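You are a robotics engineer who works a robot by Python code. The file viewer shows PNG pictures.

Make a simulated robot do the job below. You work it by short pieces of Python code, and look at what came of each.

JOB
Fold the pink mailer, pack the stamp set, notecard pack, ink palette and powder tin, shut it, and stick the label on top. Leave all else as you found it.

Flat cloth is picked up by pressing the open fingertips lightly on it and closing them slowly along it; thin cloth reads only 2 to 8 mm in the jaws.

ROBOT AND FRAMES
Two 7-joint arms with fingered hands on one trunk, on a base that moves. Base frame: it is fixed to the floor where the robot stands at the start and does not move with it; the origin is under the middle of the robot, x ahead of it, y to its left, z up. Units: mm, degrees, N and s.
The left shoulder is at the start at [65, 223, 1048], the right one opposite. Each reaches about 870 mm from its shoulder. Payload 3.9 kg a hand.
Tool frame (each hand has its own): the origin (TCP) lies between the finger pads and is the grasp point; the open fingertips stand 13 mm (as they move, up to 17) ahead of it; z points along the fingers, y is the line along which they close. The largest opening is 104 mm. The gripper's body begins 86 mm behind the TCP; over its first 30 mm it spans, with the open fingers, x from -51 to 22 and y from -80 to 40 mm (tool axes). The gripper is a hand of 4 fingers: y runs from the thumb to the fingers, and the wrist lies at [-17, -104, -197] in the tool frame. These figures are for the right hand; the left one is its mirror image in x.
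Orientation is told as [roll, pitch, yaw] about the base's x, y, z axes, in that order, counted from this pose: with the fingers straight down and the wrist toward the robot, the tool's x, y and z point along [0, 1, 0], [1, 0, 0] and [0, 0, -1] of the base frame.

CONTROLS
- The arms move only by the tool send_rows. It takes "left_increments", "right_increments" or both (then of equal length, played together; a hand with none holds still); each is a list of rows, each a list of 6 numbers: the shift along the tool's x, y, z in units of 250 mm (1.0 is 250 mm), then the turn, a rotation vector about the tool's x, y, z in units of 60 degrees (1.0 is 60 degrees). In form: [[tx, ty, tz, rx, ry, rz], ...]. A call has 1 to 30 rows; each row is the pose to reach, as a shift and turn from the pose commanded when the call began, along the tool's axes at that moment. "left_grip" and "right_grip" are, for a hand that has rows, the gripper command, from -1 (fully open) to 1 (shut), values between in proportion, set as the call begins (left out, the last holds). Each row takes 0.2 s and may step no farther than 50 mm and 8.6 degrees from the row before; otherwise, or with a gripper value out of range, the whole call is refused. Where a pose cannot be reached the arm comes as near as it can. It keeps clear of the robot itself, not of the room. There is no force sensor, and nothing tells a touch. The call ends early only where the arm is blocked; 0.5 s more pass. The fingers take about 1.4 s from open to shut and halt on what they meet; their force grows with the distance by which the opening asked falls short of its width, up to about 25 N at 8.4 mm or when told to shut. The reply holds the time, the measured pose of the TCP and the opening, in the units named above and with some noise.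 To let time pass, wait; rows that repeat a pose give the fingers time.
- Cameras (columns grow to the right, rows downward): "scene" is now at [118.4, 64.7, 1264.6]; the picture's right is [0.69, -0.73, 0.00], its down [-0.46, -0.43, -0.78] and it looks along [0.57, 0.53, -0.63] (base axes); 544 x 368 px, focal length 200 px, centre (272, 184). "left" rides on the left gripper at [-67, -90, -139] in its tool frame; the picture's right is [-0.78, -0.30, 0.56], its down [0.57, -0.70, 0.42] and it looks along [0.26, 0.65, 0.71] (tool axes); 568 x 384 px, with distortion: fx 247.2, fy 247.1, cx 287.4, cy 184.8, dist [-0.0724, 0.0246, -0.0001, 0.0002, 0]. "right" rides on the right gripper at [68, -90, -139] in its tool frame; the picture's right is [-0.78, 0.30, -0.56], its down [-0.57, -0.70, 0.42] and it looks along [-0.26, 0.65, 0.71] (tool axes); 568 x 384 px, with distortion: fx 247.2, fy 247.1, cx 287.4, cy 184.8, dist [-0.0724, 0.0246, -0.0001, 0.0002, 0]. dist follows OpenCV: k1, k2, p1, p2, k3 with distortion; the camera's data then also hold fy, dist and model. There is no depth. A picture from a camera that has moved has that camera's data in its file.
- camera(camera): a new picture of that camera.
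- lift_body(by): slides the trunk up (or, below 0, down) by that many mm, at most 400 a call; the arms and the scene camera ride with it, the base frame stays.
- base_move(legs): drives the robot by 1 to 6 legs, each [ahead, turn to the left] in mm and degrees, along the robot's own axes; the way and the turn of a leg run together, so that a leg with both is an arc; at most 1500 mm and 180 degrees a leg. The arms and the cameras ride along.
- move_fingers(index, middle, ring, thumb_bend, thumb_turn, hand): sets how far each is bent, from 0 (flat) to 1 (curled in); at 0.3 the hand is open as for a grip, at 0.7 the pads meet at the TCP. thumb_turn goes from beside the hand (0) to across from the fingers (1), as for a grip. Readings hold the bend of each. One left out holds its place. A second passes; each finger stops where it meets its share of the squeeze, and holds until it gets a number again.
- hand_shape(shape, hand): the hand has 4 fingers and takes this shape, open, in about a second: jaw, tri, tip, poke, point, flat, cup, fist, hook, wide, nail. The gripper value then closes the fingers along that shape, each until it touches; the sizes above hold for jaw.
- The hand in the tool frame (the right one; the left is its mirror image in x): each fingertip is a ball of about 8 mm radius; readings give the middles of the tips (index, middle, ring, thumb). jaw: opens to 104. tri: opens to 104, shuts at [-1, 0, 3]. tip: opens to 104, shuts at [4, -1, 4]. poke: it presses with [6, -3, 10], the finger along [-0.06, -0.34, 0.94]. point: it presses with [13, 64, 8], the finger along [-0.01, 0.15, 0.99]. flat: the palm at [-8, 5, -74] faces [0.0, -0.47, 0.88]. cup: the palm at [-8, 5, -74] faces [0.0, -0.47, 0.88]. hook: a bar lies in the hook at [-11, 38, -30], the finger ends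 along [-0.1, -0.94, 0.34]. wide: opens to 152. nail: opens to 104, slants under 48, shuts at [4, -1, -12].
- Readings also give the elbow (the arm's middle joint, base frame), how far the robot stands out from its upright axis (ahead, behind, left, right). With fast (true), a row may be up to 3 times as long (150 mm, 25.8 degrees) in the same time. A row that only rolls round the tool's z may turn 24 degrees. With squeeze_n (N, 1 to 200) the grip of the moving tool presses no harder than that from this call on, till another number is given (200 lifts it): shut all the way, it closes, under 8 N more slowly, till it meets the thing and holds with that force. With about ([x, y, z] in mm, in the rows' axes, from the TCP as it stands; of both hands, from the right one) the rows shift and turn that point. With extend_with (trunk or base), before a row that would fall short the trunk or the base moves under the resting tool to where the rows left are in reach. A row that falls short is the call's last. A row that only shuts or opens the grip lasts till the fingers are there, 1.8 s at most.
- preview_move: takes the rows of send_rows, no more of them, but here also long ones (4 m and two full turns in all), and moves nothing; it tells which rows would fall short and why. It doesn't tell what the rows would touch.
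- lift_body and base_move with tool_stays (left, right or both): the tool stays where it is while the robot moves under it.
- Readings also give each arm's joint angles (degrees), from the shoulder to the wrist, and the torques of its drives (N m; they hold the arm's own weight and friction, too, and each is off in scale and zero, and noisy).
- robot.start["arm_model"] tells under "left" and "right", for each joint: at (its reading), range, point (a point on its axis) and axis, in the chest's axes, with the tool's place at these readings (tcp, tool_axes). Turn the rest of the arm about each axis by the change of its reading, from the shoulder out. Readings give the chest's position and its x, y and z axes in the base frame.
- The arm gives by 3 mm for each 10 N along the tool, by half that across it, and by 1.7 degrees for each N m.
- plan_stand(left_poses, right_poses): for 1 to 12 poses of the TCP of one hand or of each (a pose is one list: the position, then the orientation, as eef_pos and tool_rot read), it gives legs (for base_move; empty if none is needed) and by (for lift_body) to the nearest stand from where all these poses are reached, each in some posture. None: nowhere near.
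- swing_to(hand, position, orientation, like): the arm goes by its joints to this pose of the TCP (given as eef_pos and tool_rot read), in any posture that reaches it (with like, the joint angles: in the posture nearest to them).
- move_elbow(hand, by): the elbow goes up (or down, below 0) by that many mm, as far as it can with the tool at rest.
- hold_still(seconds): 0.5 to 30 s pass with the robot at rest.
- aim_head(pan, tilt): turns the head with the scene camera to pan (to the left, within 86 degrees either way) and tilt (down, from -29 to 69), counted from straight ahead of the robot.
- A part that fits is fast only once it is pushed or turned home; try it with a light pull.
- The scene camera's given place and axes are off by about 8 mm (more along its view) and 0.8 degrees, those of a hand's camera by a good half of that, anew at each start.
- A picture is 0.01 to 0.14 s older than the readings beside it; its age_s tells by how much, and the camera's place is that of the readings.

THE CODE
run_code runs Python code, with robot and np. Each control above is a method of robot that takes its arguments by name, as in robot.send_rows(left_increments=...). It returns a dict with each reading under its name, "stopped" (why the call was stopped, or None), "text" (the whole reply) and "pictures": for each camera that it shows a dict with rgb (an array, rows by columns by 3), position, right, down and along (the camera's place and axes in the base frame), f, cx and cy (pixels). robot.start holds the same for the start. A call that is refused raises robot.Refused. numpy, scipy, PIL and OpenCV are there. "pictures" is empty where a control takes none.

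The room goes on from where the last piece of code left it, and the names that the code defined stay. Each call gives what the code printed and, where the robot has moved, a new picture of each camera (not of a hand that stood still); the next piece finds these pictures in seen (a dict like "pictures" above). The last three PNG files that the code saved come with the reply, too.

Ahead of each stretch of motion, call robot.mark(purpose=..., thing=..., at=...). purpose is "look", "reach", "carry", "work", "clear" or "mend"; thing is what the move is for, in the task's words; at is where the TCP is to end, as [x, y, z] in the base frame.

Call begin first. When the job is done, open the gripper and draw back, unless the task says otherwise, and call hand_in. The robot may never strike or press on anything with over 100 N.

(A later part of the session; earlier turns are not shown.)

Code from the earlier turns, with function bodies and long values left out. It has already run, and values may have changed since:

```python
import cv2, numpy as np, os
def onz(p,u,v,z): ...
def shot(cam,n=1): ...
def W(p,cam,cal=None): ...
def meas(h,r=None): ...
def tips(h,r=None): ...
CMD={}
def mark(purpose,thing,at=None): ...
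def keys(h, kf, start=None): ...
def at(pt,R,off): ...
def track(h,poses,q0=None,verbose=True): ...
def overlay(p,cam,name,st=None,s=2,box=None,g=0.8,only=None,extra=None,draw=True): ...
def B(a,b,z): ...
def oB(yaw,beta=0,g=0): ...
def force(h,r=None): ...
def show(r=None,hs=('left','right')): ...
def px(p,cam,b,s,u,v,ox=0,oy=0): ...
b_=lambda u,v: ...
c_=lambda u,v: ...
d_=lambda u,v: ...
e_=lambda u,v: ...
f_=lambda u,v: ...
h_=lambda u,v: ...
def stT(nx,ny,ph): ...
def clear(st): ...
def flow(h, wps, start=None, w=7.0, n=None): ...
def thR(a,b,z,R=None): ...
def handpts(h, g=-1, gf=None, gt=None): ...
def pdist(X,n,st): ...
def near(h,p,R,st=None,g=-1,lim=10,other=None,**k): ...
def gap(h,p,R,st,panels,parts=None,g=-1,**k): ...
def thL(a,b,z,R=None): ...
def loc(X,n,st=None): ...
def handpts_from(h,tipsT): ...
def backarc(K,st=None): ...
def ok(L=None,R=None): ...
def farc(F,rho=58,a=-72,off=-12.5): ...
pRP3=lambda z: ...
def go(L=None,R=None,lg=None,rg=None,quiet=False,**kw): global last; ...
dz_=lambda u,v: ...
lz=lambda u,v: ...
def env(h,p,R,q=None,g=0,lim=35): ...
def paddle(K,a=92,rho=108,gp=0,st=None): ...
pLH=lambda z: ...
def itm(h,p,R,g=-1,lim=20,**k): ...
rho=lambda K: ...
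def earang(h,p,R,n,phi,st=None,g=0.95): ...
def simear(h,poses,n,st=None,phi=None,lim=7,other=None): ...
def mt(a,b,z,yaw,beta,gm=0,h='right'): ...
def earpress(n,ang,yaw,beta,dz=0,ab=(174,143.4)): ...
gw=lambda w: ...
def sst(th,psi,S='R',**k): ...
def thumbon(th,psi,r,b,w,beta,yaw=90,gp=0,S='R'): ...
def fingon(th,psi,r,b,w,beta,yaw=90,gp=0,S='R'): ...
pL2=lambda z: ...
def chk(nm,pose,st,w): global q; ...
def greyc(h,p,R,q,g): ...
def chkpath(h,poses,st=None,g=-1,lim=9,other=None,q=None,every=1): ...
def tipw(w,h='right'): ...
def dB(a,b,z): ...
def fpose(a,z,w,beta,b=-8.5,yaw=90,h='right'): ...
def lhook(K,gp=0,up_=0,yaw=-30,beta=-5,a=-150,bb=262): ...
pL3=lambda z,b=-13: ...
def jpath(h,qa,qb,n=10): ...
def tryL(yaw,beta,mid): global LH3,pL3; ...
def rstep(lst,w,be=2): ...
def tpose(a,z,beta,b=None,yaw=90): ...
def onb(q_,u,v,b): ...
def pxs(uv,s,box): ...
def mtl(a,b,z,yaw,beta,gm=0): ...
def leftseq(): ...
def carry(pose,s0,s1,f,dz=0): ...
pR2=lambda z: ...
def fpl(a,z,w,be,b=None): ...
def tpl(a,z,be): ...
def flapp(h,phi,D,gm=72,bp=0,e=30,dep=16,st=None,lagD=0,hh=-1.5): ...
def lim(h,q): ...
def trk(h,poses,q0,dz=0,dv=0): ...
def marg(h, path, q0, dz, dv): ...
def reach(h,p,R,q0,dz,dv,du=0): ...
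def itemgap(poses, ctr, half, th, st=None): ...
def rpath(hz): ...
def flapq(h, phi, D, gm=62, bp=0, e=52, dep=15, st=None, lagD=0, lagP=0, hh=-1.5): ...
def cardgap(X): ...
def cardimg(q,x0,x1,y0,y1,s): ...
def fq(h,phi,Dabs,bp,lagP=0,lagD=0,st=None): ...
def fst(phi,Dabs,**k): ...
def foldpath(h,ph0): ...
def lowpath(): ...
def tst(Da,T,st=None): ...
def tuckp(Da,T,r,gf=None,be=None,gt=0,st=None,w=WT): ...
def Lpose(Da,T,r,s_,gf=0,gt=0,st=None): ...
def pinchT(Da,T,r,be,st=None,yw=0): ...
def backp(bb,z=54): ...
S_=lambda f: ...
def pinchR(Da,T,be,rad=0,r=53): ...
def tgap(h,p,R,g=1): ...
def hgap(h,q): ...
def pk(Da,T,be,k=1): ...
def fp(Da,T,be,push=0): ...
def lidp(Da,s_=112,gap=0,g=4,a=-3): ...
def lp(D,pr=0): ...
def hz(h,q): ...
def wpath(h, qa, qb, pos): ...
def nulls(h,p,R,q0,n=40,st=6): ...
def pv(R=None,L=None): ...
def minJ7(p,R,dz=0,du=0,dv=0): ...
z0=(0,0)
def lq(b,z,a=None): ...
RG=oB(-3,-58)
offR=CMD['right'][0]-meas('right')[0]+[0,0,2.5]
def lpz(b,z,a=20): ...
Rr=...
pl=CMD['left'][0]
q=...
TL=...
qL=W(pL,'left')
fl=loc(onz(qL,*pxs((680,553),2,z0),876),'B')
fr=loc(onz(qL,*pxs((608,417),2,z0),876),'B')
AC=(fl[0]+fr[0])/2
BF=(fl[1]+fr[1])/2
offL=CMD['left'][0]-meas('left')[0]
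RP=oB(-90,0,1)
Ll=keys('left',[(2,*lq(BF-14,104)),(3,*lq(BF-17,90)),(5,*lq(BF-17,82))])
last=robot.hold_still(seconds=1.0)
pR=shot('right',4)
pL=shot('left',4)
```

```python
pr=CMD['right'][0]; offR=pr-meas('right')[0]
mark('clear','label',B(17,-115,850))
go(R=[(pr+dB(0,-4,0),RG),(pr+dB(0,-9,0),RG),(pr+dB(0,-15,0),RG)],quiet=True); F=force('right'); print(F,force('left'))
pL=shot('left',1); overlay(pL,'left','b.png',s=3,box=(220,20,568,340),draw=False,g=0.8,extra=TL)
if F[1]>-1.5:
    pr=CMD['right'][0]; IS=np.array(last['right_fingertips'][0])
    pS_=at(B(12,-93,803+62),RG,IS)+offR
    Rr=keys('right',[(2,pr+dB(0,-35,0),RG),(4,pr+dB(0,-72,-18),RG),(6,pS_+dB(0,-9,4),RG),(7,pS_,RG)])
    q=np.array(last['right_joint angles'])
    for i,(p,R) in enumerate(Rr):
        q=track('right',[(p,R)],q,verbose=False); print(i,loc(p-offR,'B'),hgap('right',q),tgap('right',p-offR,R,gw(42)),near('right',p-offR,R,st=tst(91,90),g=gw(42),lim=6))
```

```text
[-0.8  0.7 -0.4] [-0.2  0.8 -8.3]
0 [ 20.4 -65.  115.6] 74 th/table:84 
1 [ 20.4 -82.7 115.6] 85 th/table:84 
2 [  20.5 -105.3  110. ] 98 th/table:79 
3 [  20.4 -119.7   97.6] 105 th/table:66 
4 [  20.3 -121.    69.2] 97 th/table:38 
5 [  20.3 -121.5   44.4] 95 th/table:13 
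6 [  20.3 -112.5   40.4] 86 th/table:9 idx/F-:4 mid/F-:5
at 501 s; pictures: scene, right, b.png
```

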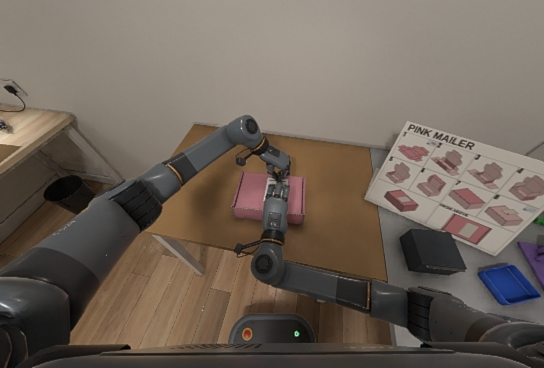

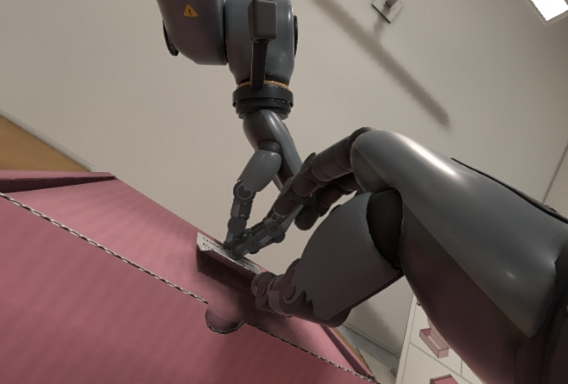

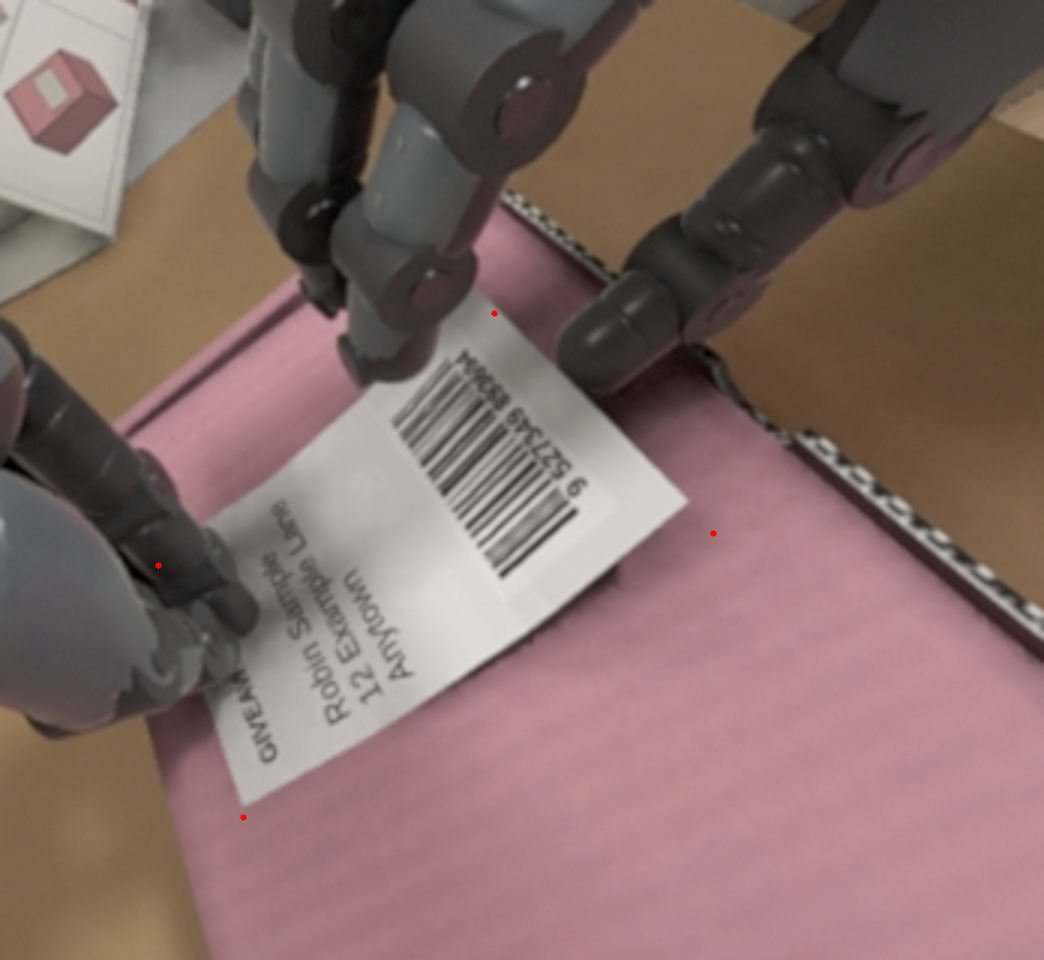

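```python
pS_=at(B(18,-91.5,803+63),RG,IS)+offR
Rr=keys('right',[(2,pr+dB(0,-35,-2),RG),(4,pr+dB(3,-68,-26),RG),(6,pS_+dB(0,-8,4),RG),(7,pS_,RG)])
if ok(R=Rr):
    mark('reach','mailer',pS_)
    go(R=Rr,quiet=True); show(); print(loc(tips('right'),'B'))
    pS=shot('scene',3); pL=shot('left',2)
    overlay(pL,'left','c.png',s=3,box=(220,20,568,340),draw=False,g=0.8,extra=TL)
    overlay(pS,'scene','a.png',s=9,box=(215,145,320,245),draw=False,extra=TL)
```

```text
steps {'right': (np.float64(24.6), np.float64(0.0))} 7
every row is in reach
right fingertips at the last pose, as now bent (base frame): [[760.0, 405.0, 866.0], [780.0, 410.0, 866.0], [801.0, 412.0, 868.0], [777.0, 376.0, 817.0]]
t 502.7 stopped: None
  left [ 41.5  89.7 887.4] err [ 2.  -1.7  3.4] [ 0.2 -0.1 -0. ] w 0.1 q [54, 23, -51, 50, -87, 68, 102] F [-0.4  1.  -8.5]
  right [ 26.8 -69.8 843. ] err [ 1.   1.2 -1.7] [-0.3  0.1 -0.1] w 42.4 q [11, 21, -80, 82, -80, -89, 117] F [-1.5  1.2 -0.6]
[[  19.9  -93.4   61.5]
 [  39.7  -94.7   62.6]
 [  61.3  -98.7   65.3]
 [  28.1 -126.8   12.8]]
at 503 s; pictures: scene, right, c.png, a.png
```

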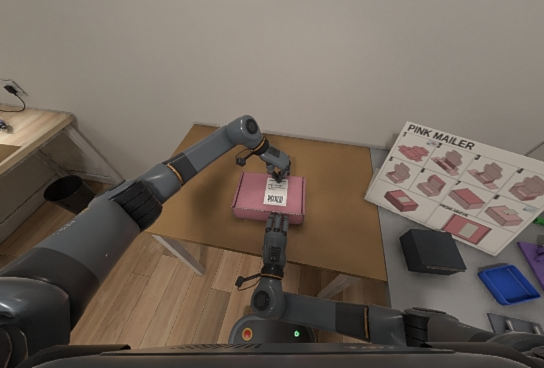

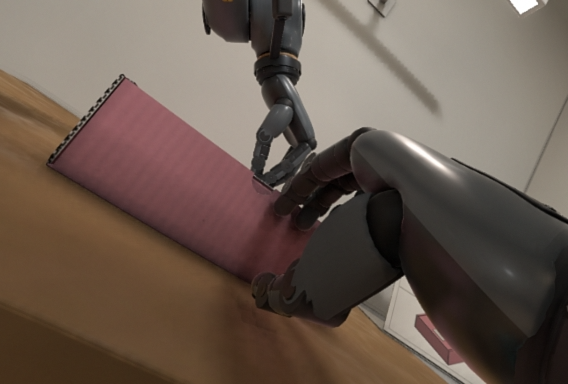

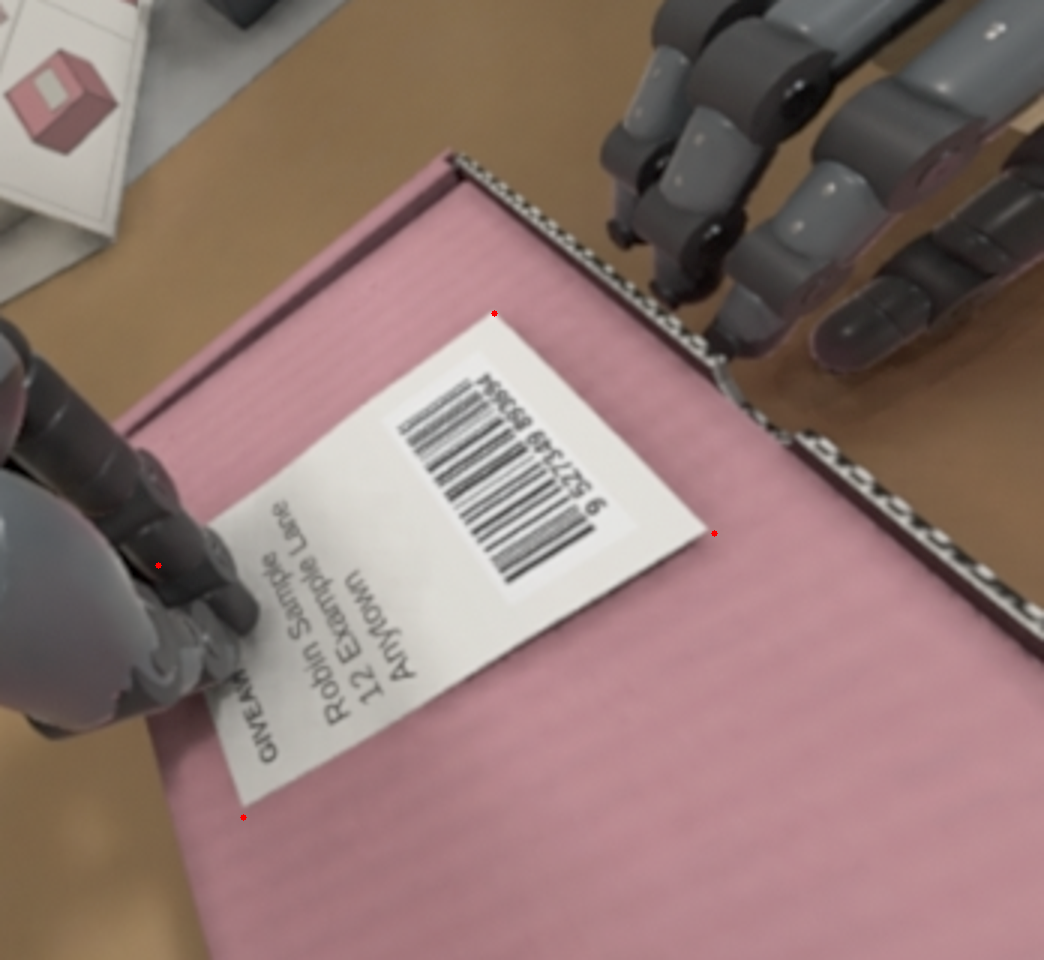

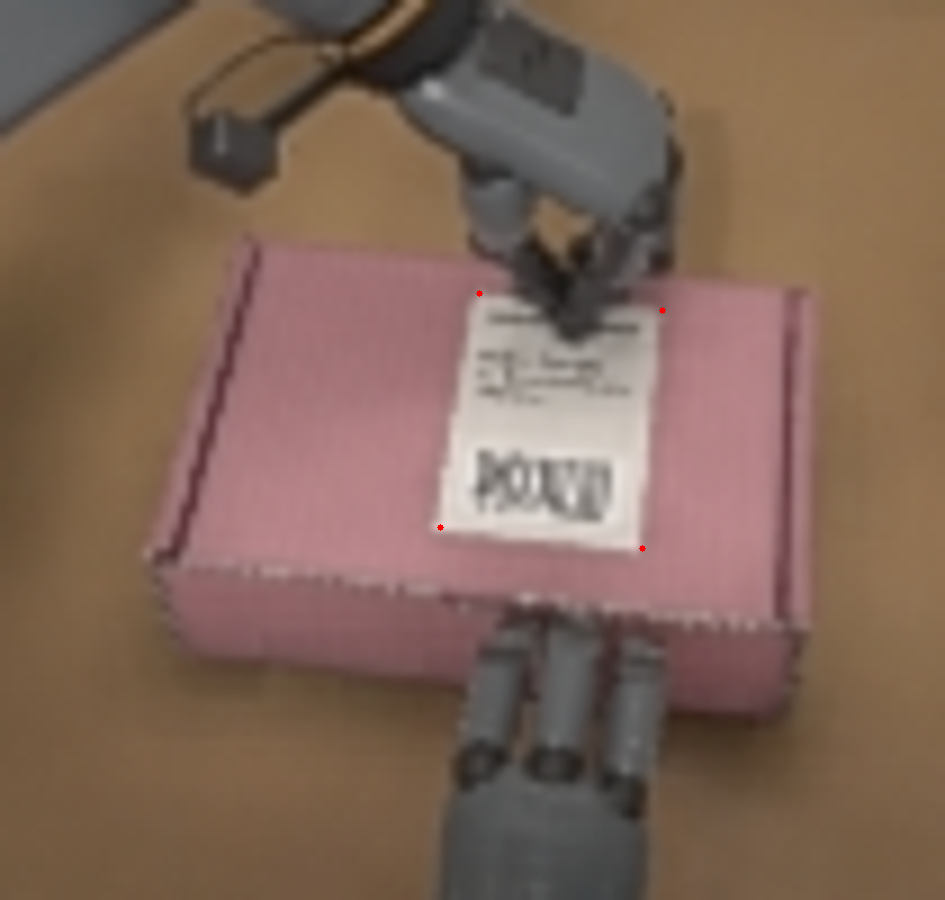

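```python
def labpos(p,pts,s,box):
    q=W(p,'left'); return {k:loc(onz(q,*pxs(uv,s,box),876),'B')[:2].tolist() for k,uv in pts.items()}
print(labpos(pL,{'farL':(243,806),'nearL':(706,533),'nearR':(494,311),'boxFR':(452,156)},3,(220,20)))
pl,RP=CMD['left']
Ll=[(pl+dB(0,-b,z),RP) for b,z in((4,0.6),(10,0.6),(16,0.4))]
mark('work','label',B(AC-3,-42,885))
go(L=Ll,quiet=True); show(); print(loc(tips('left'),'B'))
pL=shot('left',2); pS=shot('scene',3)
overlay(pL,'left','c.png',s=3,box=(220,20,568,340),draw=False,g=0.8,extra=TL)
overlay(pS,'scene','a.png',s=9,box=(215,145,320,245),draw=False,extra=TL)
```

```text
{'farL': [-14.6, 59.4], 'nearL': [-16.1, -53.1], 'nearR': [60.0, -54.4], 'boxFR': [118.7, -77.9]}
t 503.6 stopped: None
  left [ 38.5  75.9 886.9] err [1.2 0.4 2.5] [ 0.5 -0.2  0.1] w 0.1 q [52, 26, -51, 56, -88, 67, 105] F [-1.  -2.6 -6.1]
  right [ 26.7 -69.7 843. ] err [ 0.9  1.4 -1.7] [-0.4  0.1 -0. ] w 42.4 q [11, 21, -80, 82, -80, -89, 117] F [-1.2  0.8 -0.9]
[[23.9 26.1 80. ]
 [23.6 44.7 80.4]
 [25.  62.9 83.9]
 [16.4 35.3 82.8]]
at 504 s; pictures: scene, left, c.png, a.png
```

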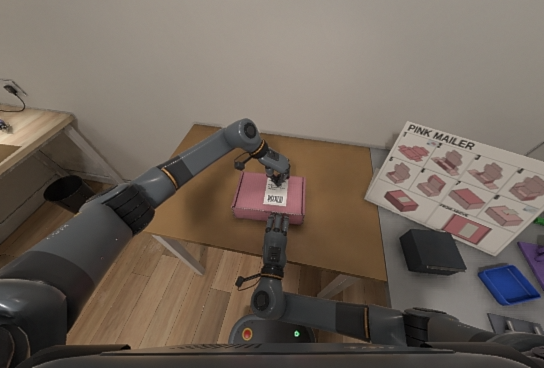

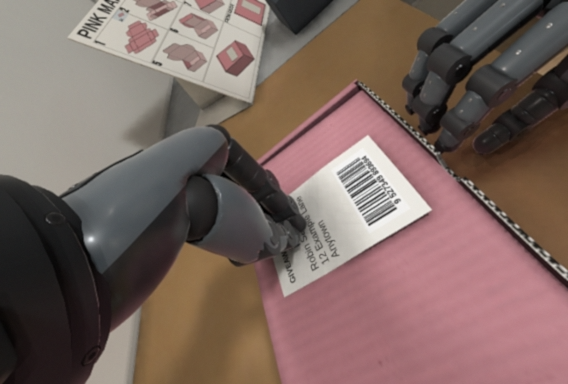

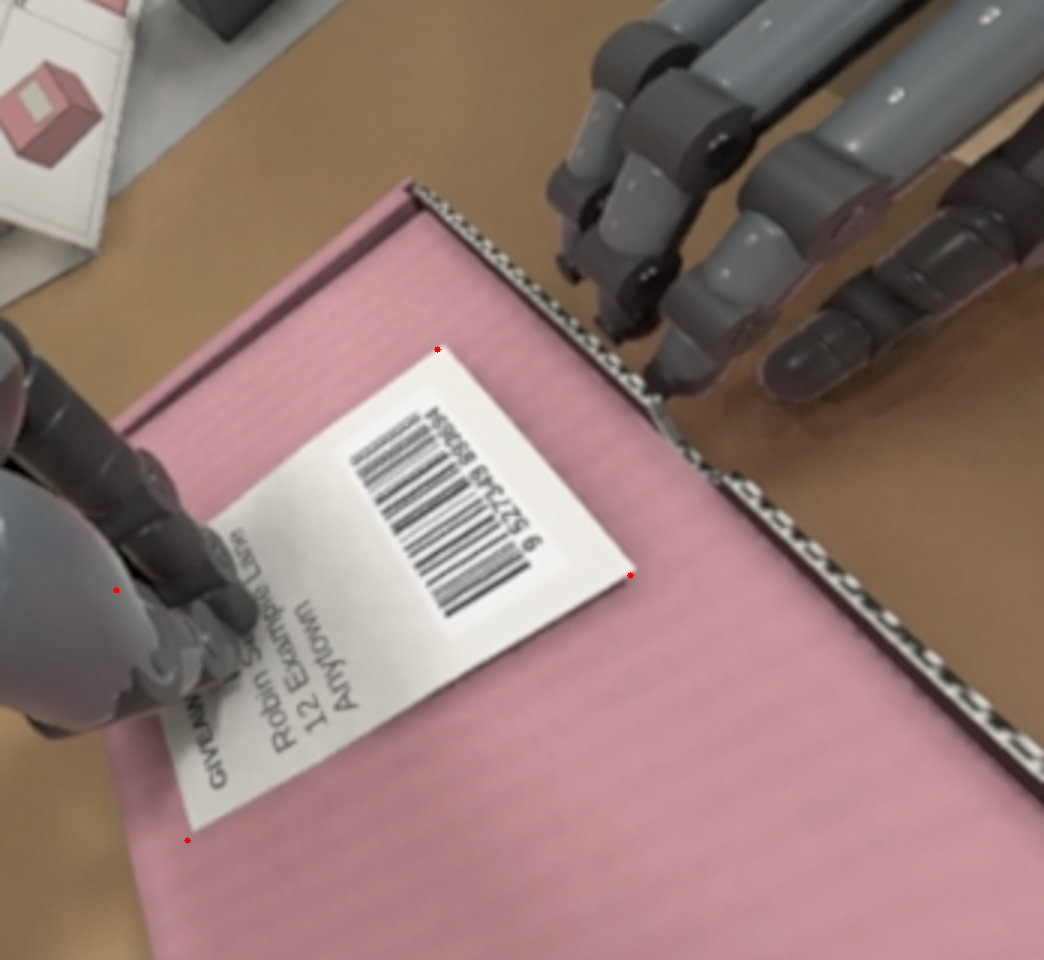

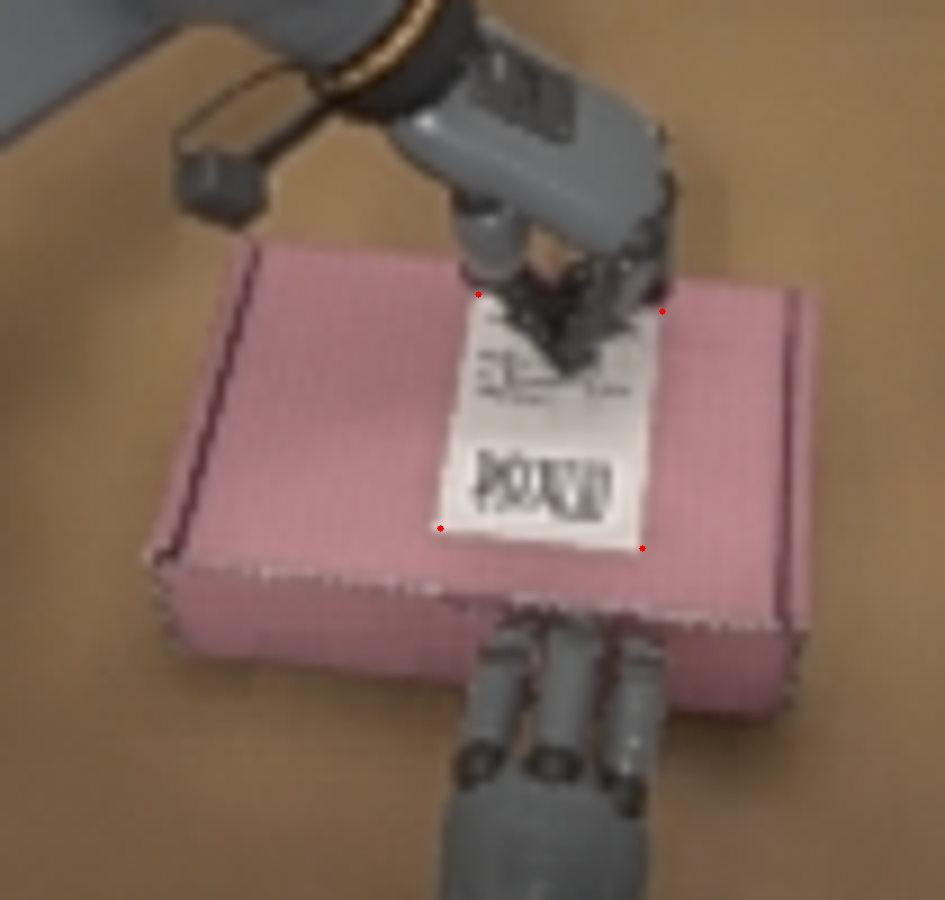

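```python
pl,RP=CMD['left']
Ll=[(pl+dB(0,-75*f,-3.4*f),RP) for f in np.linspace(0,1,9)[1:]]
print(near('left',*Ll[-1],st=tst(91,90),g=1,lim=-5,other=(*meas('right'),gw(42))))
if ok(L=Ll):
    mark('work','label',Ll[-1][0])
    go(L=Ll,quiet=True); show(); print(loc(tips('left'),'B'))
    pL=shot('left',3); pS=shot('scene',3)
    overlay(pL,'left','c.png',s=3,box=(120,60,520,384),draw=False,g=0.8,extra=TL)
    overlay(pS,'scene','a.png',s=9,box=(215,145,320,245),draw=False,extra=TL)
```

```text
idx/OTHER idx:30
steps {'left': (np.float64(9.4), np.float64(0.0))} 8
every row is in reach
left fingertips at the last pose, as now bent (base frame): [[752.0, 447.0, 877.0], [747.0, 464.0, 877.0], [743.0, 482.0, 881.0], [743.0, 453.0, 879.0]]
t 508.1 stopped: None
  left [ 28.3   2.3 885.9] err [1.4 1.1 4.9] [ 0.5 -0.3  0.1] w 0.1 q [43, 35, -51, 78, -92, 64, 116] F [-2.3 -3.4 -7. ]
  right [ 26.8 -69.7 843. ] err [ 1.   1.3 -1.7] [-0.4  0.1 -0. ] w 42.4 q [11, 21, -80, 82, -80, -89, 117] F [-1.2  1.  -0.8]
[[ 23.9 -48.2  79. ]
 [ 23.6 -29.6  79.4]
 [ 25.1 -11.3  82.9]
 [ 16.4 -39.   81.8]]
at 508 s; pictures: scene, left, c.png, a.png
```

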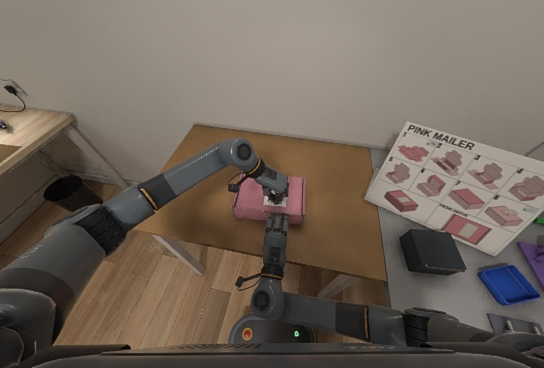

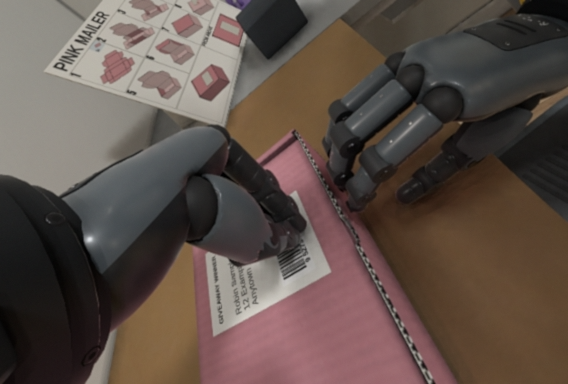

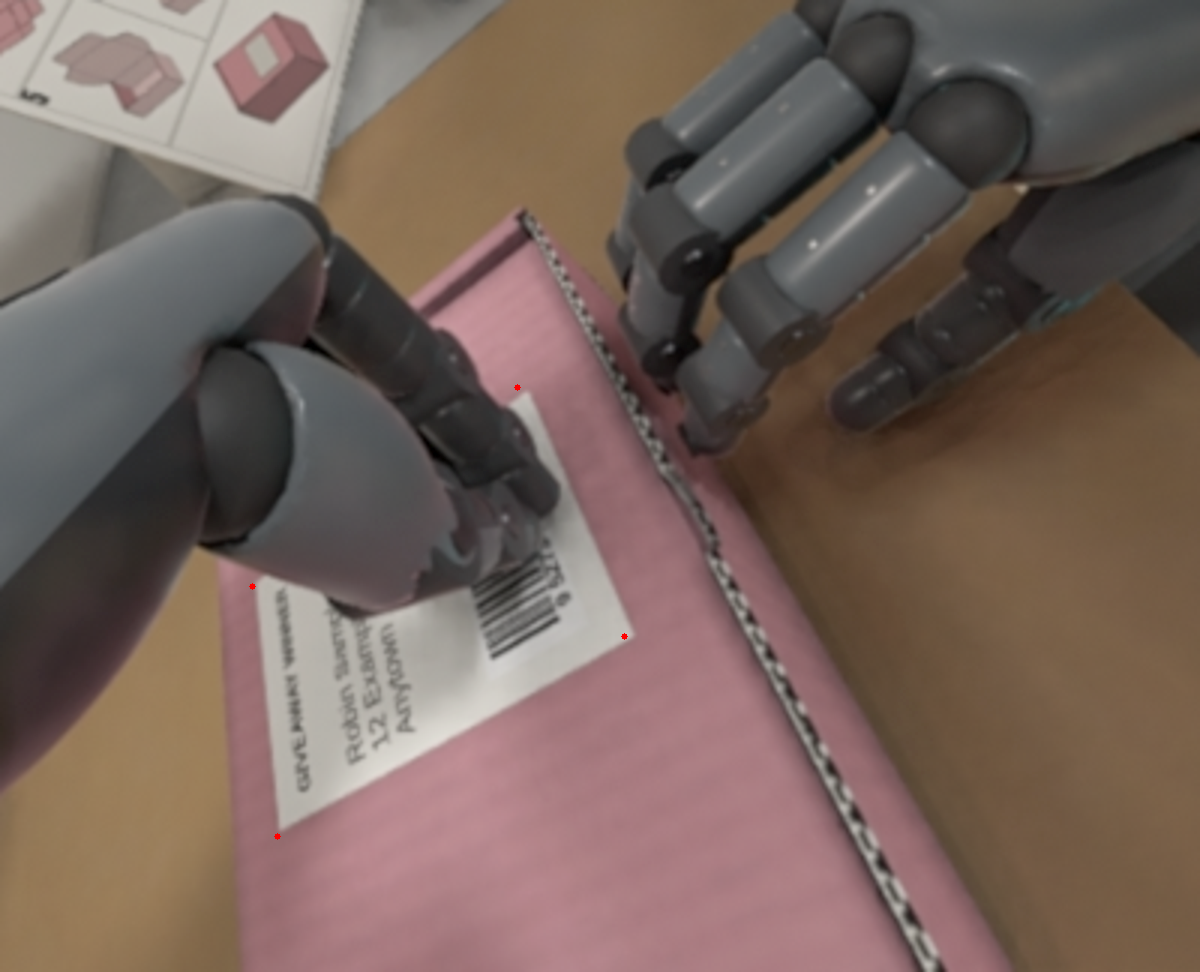

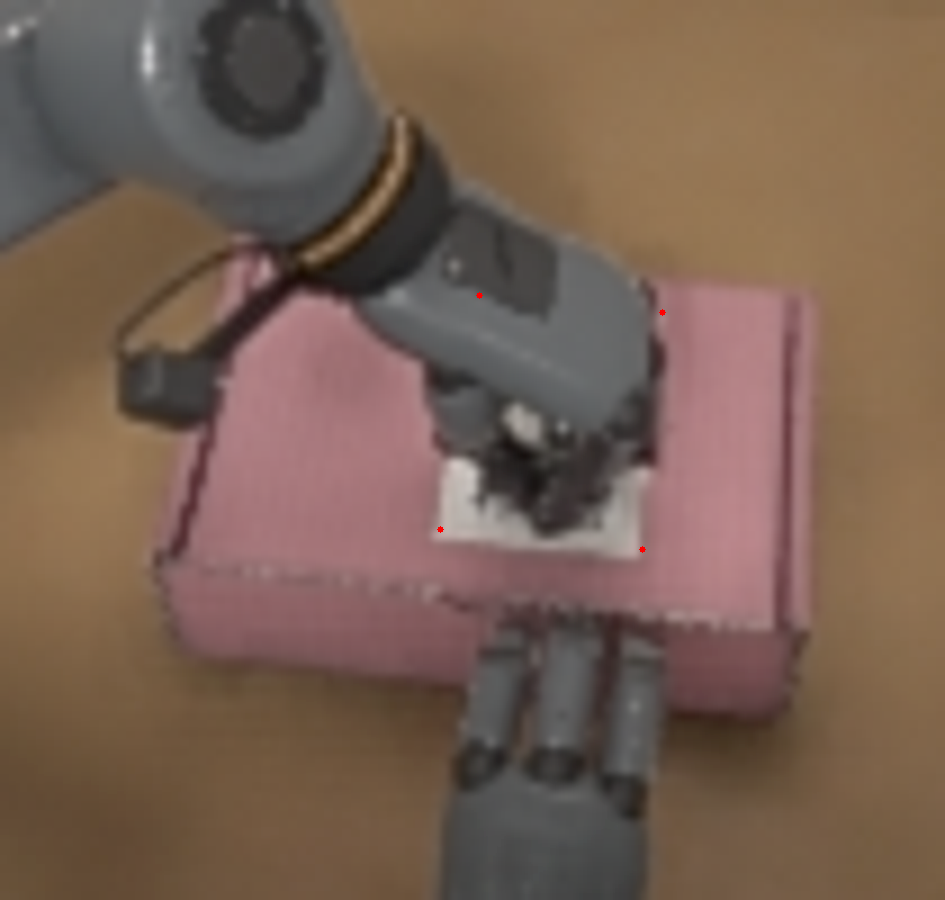

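```python
pl,RP=CMD['left']; RP2=oB(-90,-1.3,1)
p1=pl+dB(3,0.5,0)
Ll=[(pl+[0,0,8],RP),(pl+dB(1.5,0,11),RP2),(p1+[0,0,10],RP2),(p1+[0,0,7],RP2),(p1+[0,0,3],RP2),(p1+[0,0,-0.3],RP2)]
if ok(L=Ll):
    mark('work','label',p1)
    go(L=Ll,lg=gw(36),quiet=True); show(hs=('left',)); print(last['left_fingertips'],loc(tips('left'),'B'))
    pL=shot('left',2); pR=shot('right',2)
    overlay(pL,'left','c.png',s=3,box=(120,60,520,384),draw=False,g=0.8)
```

```text
steps {'left': (np.float64(8.0), np.float64(1.3))} 6
every row is in reach
left fingertips at the last pose, as now bent (base frame): [[755.0, 448.0, 877.0], [750.0, 465.0, 877.0], [745.0, 484.0, 880.0], [746.0, 455.0, 879.0]]
t 509.7 stopped: None
  left [ 30.1   2.6 885.4] err [0.1 1.3 4.7] [-0.   0.4 -0.1] w 37.0 q [43, 34, -51, 78, -92, 64, 115] F [ 0.1 -0.5 -8. ]
[[-7.7, 25.2, 4.9], [9.9, 26.2, 3.7], [32.4, 26.1, 1.5], [1.5, -27.5, 2.7]] [[ 46.7 -48.6  77.8]
 [ 47.7 -31.   79.3]
 [ 47.6  -8.6  81.8]
 [ -6.  -39.3  79.3]]
at 510 s; pictures: scene, left, c.png
```

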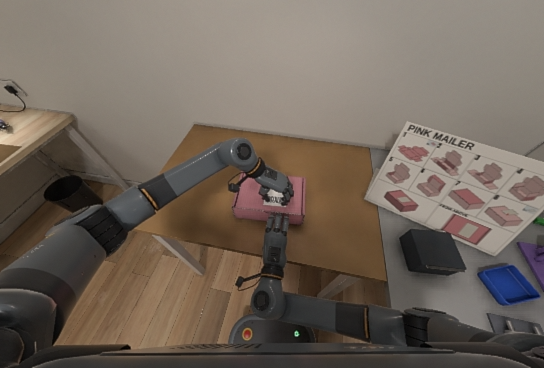

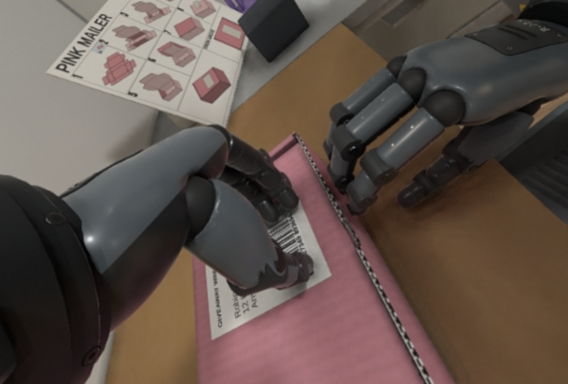

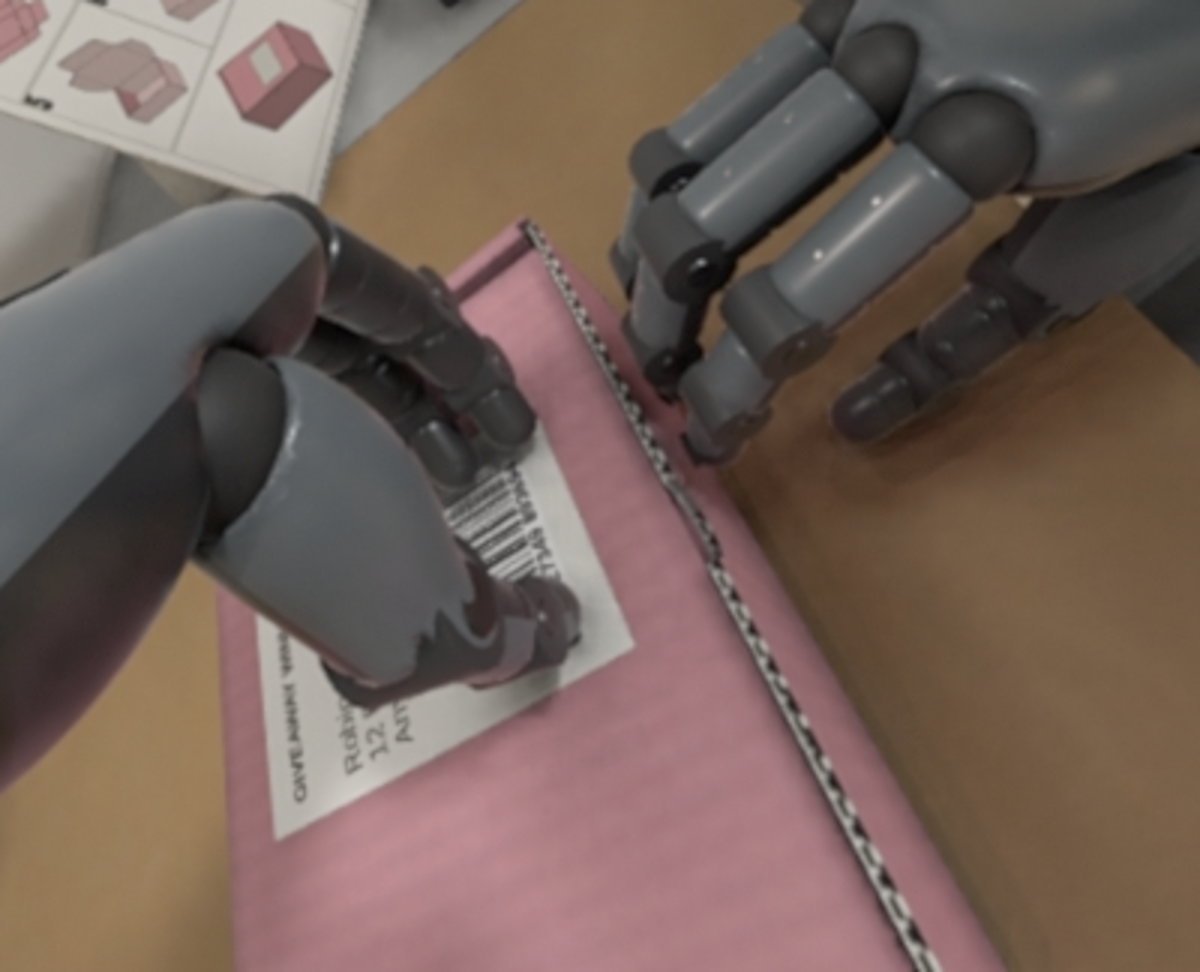

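```python
pl,_=CMD['left']; RP3=oB(-90,-2.6,1)
Ll=[(pl+dB(0,90*f,4.2*f),RP3) for f in np.linspace(0,1,10)[1:]]
Ll=[(pl+dB(0,2,0),RP3)]+Ll
if ok(L=Ll):
    mark('work','label',Ll[-1][0])
    go(L=Ll,quiet=True); show(); print(last['left_fingertips'],loc(tips('left'),'B'))
    pL=shot('left',3); pS=shot('scene',3)
    overlay(pL,'left','c.png',s=3,box=(180,40,568,360),draw=False,g=0.8,extra=TL)
    overlay(pS,'scene','a.png',s=9,box=(215,145,320,245),draw=False,extra=TL)
```

```text
steps {'left': (np.float64(10.0), np.float64(1.3))} 10
every row is in reach
left fingertips at the last pose, as now bent (base frame): [[751.0, 539.0, 882.0], [746.0, 558.0, 882.0], [740.0, 578.0, 886.0], [698.0, 532.0, 881.0]]
t 512.1 stopped: None
  left [ 45.4  86.2 889.2] err [ 3.  -4.2  4.3] [0.1 0.4 0. ] w 37.8 q [53, 23, -49, 50, -86, 68, 101] F [  1.9   4.5 -10.5]
  right [ 26.3 -70.4 843.9] err [ 0.5  0.6 -0.8] [-0.3  0.1 -0. ] w 42.4 q [11, 21, -80, 82, -80, -89, 117] F [-1.4  0.9 -0.9]
[[-7.7, 25.2, 4.9], [9.9, 26.2, 3.7], [32.4, 26.1, 1.5], [-0.4, -28.2, 3.9]] [[50.4 36.4 82.1]
 [51.4 54.  83.7]
 [51.2 76.5 86.3]
 [-3.  43.7 81.2]]
at 512 s; pictures: scene, left, c.png, a.png
```

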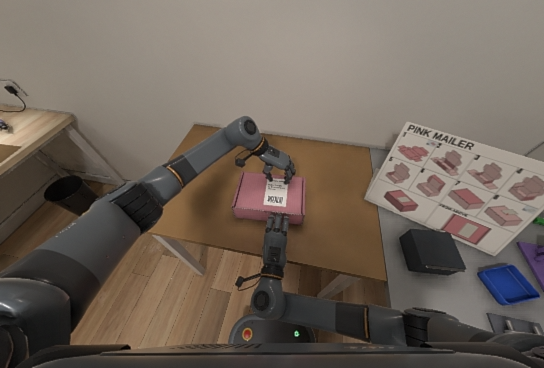

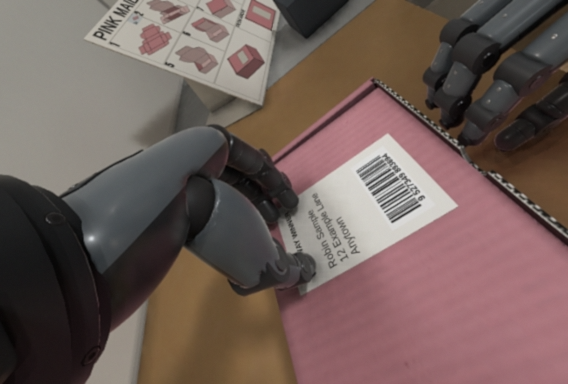

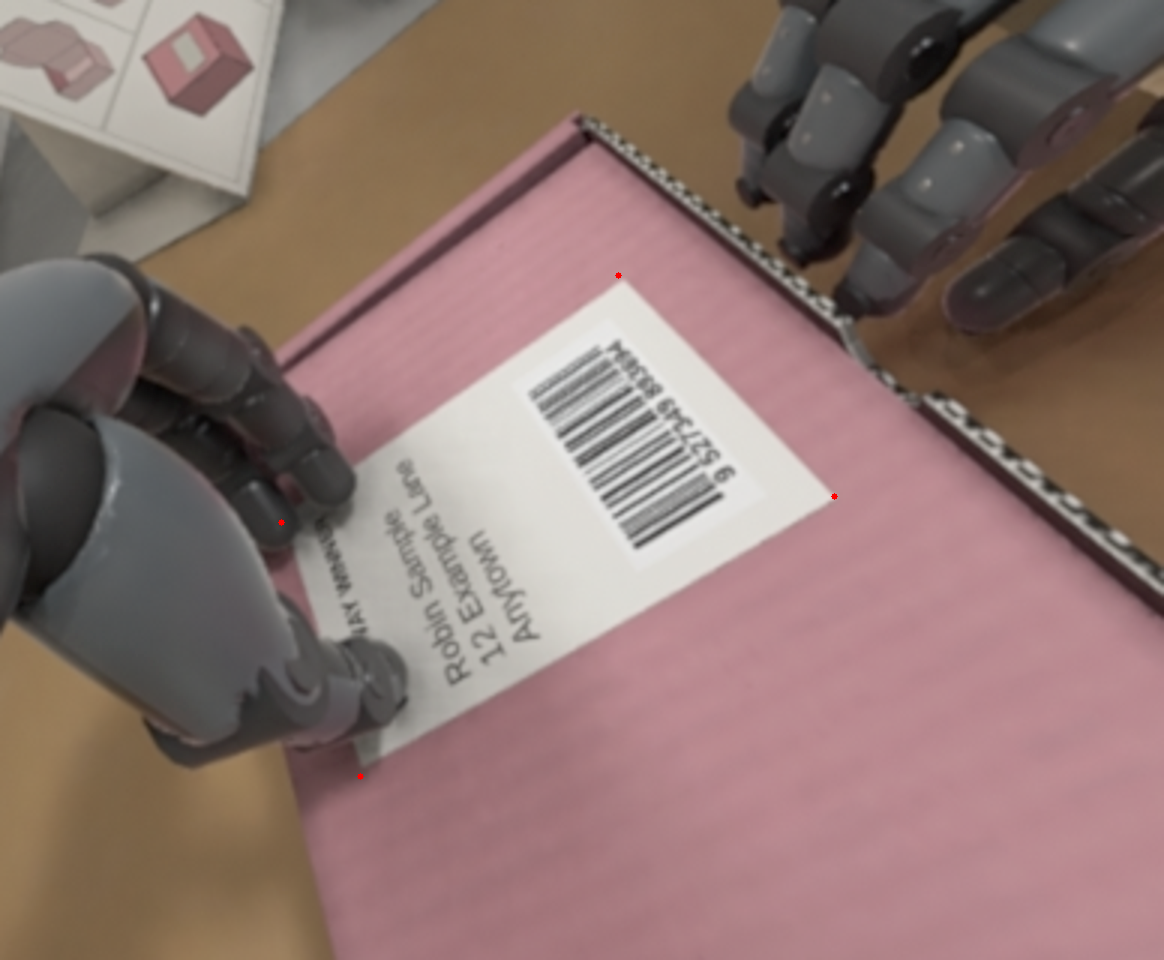

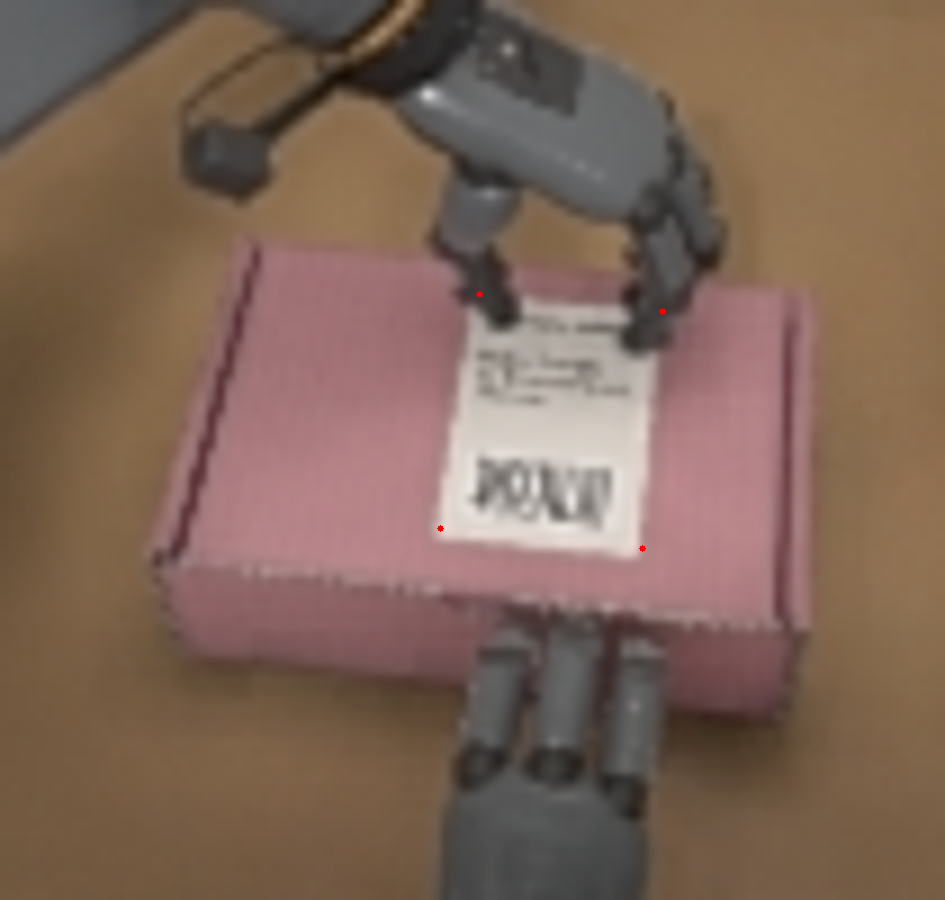

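```python
pl,Rl=CMD['left']; pr,Rr0=CMD['right']
Ll=keys('left',[(1,pl+dB(0,-2,14),Rl),(3,pl+dB(-22,-10,68),Rl),(9,[-170,-10,1030],Rl)])
Rr=keys('right',[(1,pr+dB(0,-14,14),Rr0),(3,pr+dB(15,-48,62),Rr0),(9,[130,-165,985],Rr0)])
chkpath('left',Ll,st=tst(91,90),g=-1,lim=8,every=2); chkpath('right',Rr,st=tst(91,90),g=[0,-.3,-.6,-1,-1,-1,-1,-1,-1],lim=10,every=2)
if ok(L=Ll,R=Rr):
    mark('clear','mailer',Rr[-1][0])
    go(L=Ll,R=Rr,lg=-1,rg=-1,quiet=True,squeeze_n=200); show()
    pS=shot('scene',8); pL=shot('left',3); pR=shot('right',3)
    overlay(pS,'scene','a.png',s=9,box=(215,145,320,245),draw=False)
    overlay(pR,'right','b.png',s=2,st=tst(90,90),draw=False,g=0.7)
    overlay(pL,'left','c.png',s=2,st=tst(90,90),draw=False,g=0.8)
```

```text
0 [22 46 96] [54, 24, -49, 51, -85, 68, 102]    
2 [  0  38 150] [54, 31, -48, 61, -84, 72, 107]    
4 [-40  16 185] [52, 40, -46, 71, -81, 75, 110]    
6 [-98 -25 213] [46, 52, -41, 83, -76, 77, 111]    
8 [-175  -81  227] [35, 67, -34, 94, -69, 79, 105]    
0 [  27 -128   56] [9, 22, -80, 85, -82, -90, 114]    
2 [  42 -162  104] [4, 27, -80, 99, -86, -91, 107]    
4 [  66 -181  138] [1, 32, -80, 109, -88, -91, 102]    
6 [ 100 -193  165] [-3, 40, -78, 118, -90, -90, 101]    
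8 [ 144 -193  182] [-6, 50, -76, 126, -90, -89, 104]    
steps {'left': (np.float64(50.6), np.float64(0.0)), 'right': (np.float64(30.6), np.float64(0.0))} 9
every row is in reach
left fingertips at the last pose, as now bent (base frame): [[600.0, 360.0, 1028.0], [594.0, 379.0, 1028.0], [588.0, 399.0, 1031.0], [546.0, 352.0, 1026.0]]
right fingertips at the last pose, as now bent (base frame): [[894.0, 364.0, 1007.0], [913.0, 368.0, 1007.0], [934.0, 370.0, 1009.0], [910.0, 334.0, 958.0]]
Traceback (most recent call last):
  File "code286", line 7, in <module>
    go(L=Ll,R=Rr,lg=-1,rg=-1,quiet=True,squeeze_n=200); show()
    ~~^^^^^^^^^^^^^^^^^^^^^^^^^^^^^^^^^^^^^^^^^^^^^^^^
  File "code58", line 6, in go
    st=steps(h,v); assert st[0]<=50 and st[1]<=8.6,(h,st)
                          ^^^^^^^^^^^^^^^^^^^^^^^^
AssertionError: ('left', (np.float64(50.6), np.float64(0.0)))
at 512 s; pictures: scene
```

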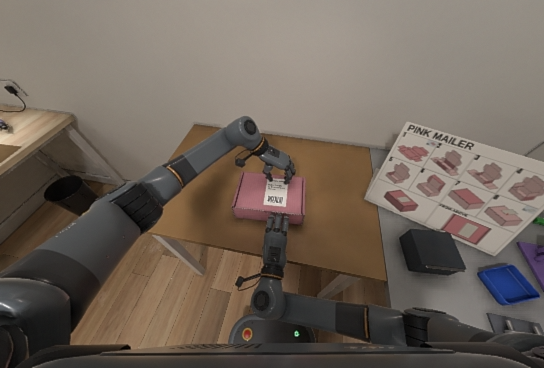

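```python
Ll=keys('left',[(1,pl+dB(0,-2,14),Rl),(3,pl+dB(-22,-10,68),Rl),(8,[-135,15,1020],Rl),(10,[-160,0,1028],Rl)])
Rr=keys('right',[(1,pr+dB(0,-14,14),Rr0),(3,pr+dB(15,-48,62),Rr0),(8,[112,-160,975],Rr0),(10,[130,-165,985],Rr0)])
if ok(L=Ll,R=Rr):
    mark('clear','mailer',Rr[-1][0])
    go(L=Ll,R=Rr,lg=-1,rg=-1,quiet=True,squeeze_n=200); show()
    pS=shot('scene',8); pL=shot('left',3); pR=shot('right',3)
    overlay(pS,'scene','a.png',s=9,box=(215,145,320,245),draw=False)
    overlay(pR,'right','b.png',s=2,st=tst(90,90),draw=False,g=0.7)
    overlay(pL,'left','c.png',s=2,st=tst(90,90),draw=False,g=0.8)
```

```text
steps {'left': (np.float64(43.9), np.float64(0.0)), 'right': (np.float64(30.5), np.float64(0.0))} 10
every row is in reach
left fingertips at the last pose, as now bent (base frame): [[605.0, 373.0, 1026.0], [599.0, 392.0, 1026.0], [593.0, 412.0, 1029.0], [551.0, 365.0, 1024.0]]
right fingertips at the last pose, as now bent (base frame): [[894.0, 364.0, 1007.0], [913.0, 368.0, 1007.0], [934.0, 370.0, 1009.0], [910.0, 334.0, 958.0]]
t 514.6 stopped: None
  left [-160.4   -0.1 1028.4] err [-0.4 -0.1  0.4] [ 0.   0.1 -0.1] w 104.1 q [35, 62, -31, 92, -73, 81, 107] F [-0.8 -0.5  0.8]
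  right [ 130.6 -161.2  983.3] err [ 0.6  3.8 -1.7] [-0.4  0.  -0. ] w 94.3 q [3, 51, -84, 126, -86, -96, 104] F [-0.6 -0.  -0.4]
at 516 s; pictures: scene, right, left, a.png, b.png, c.png
```

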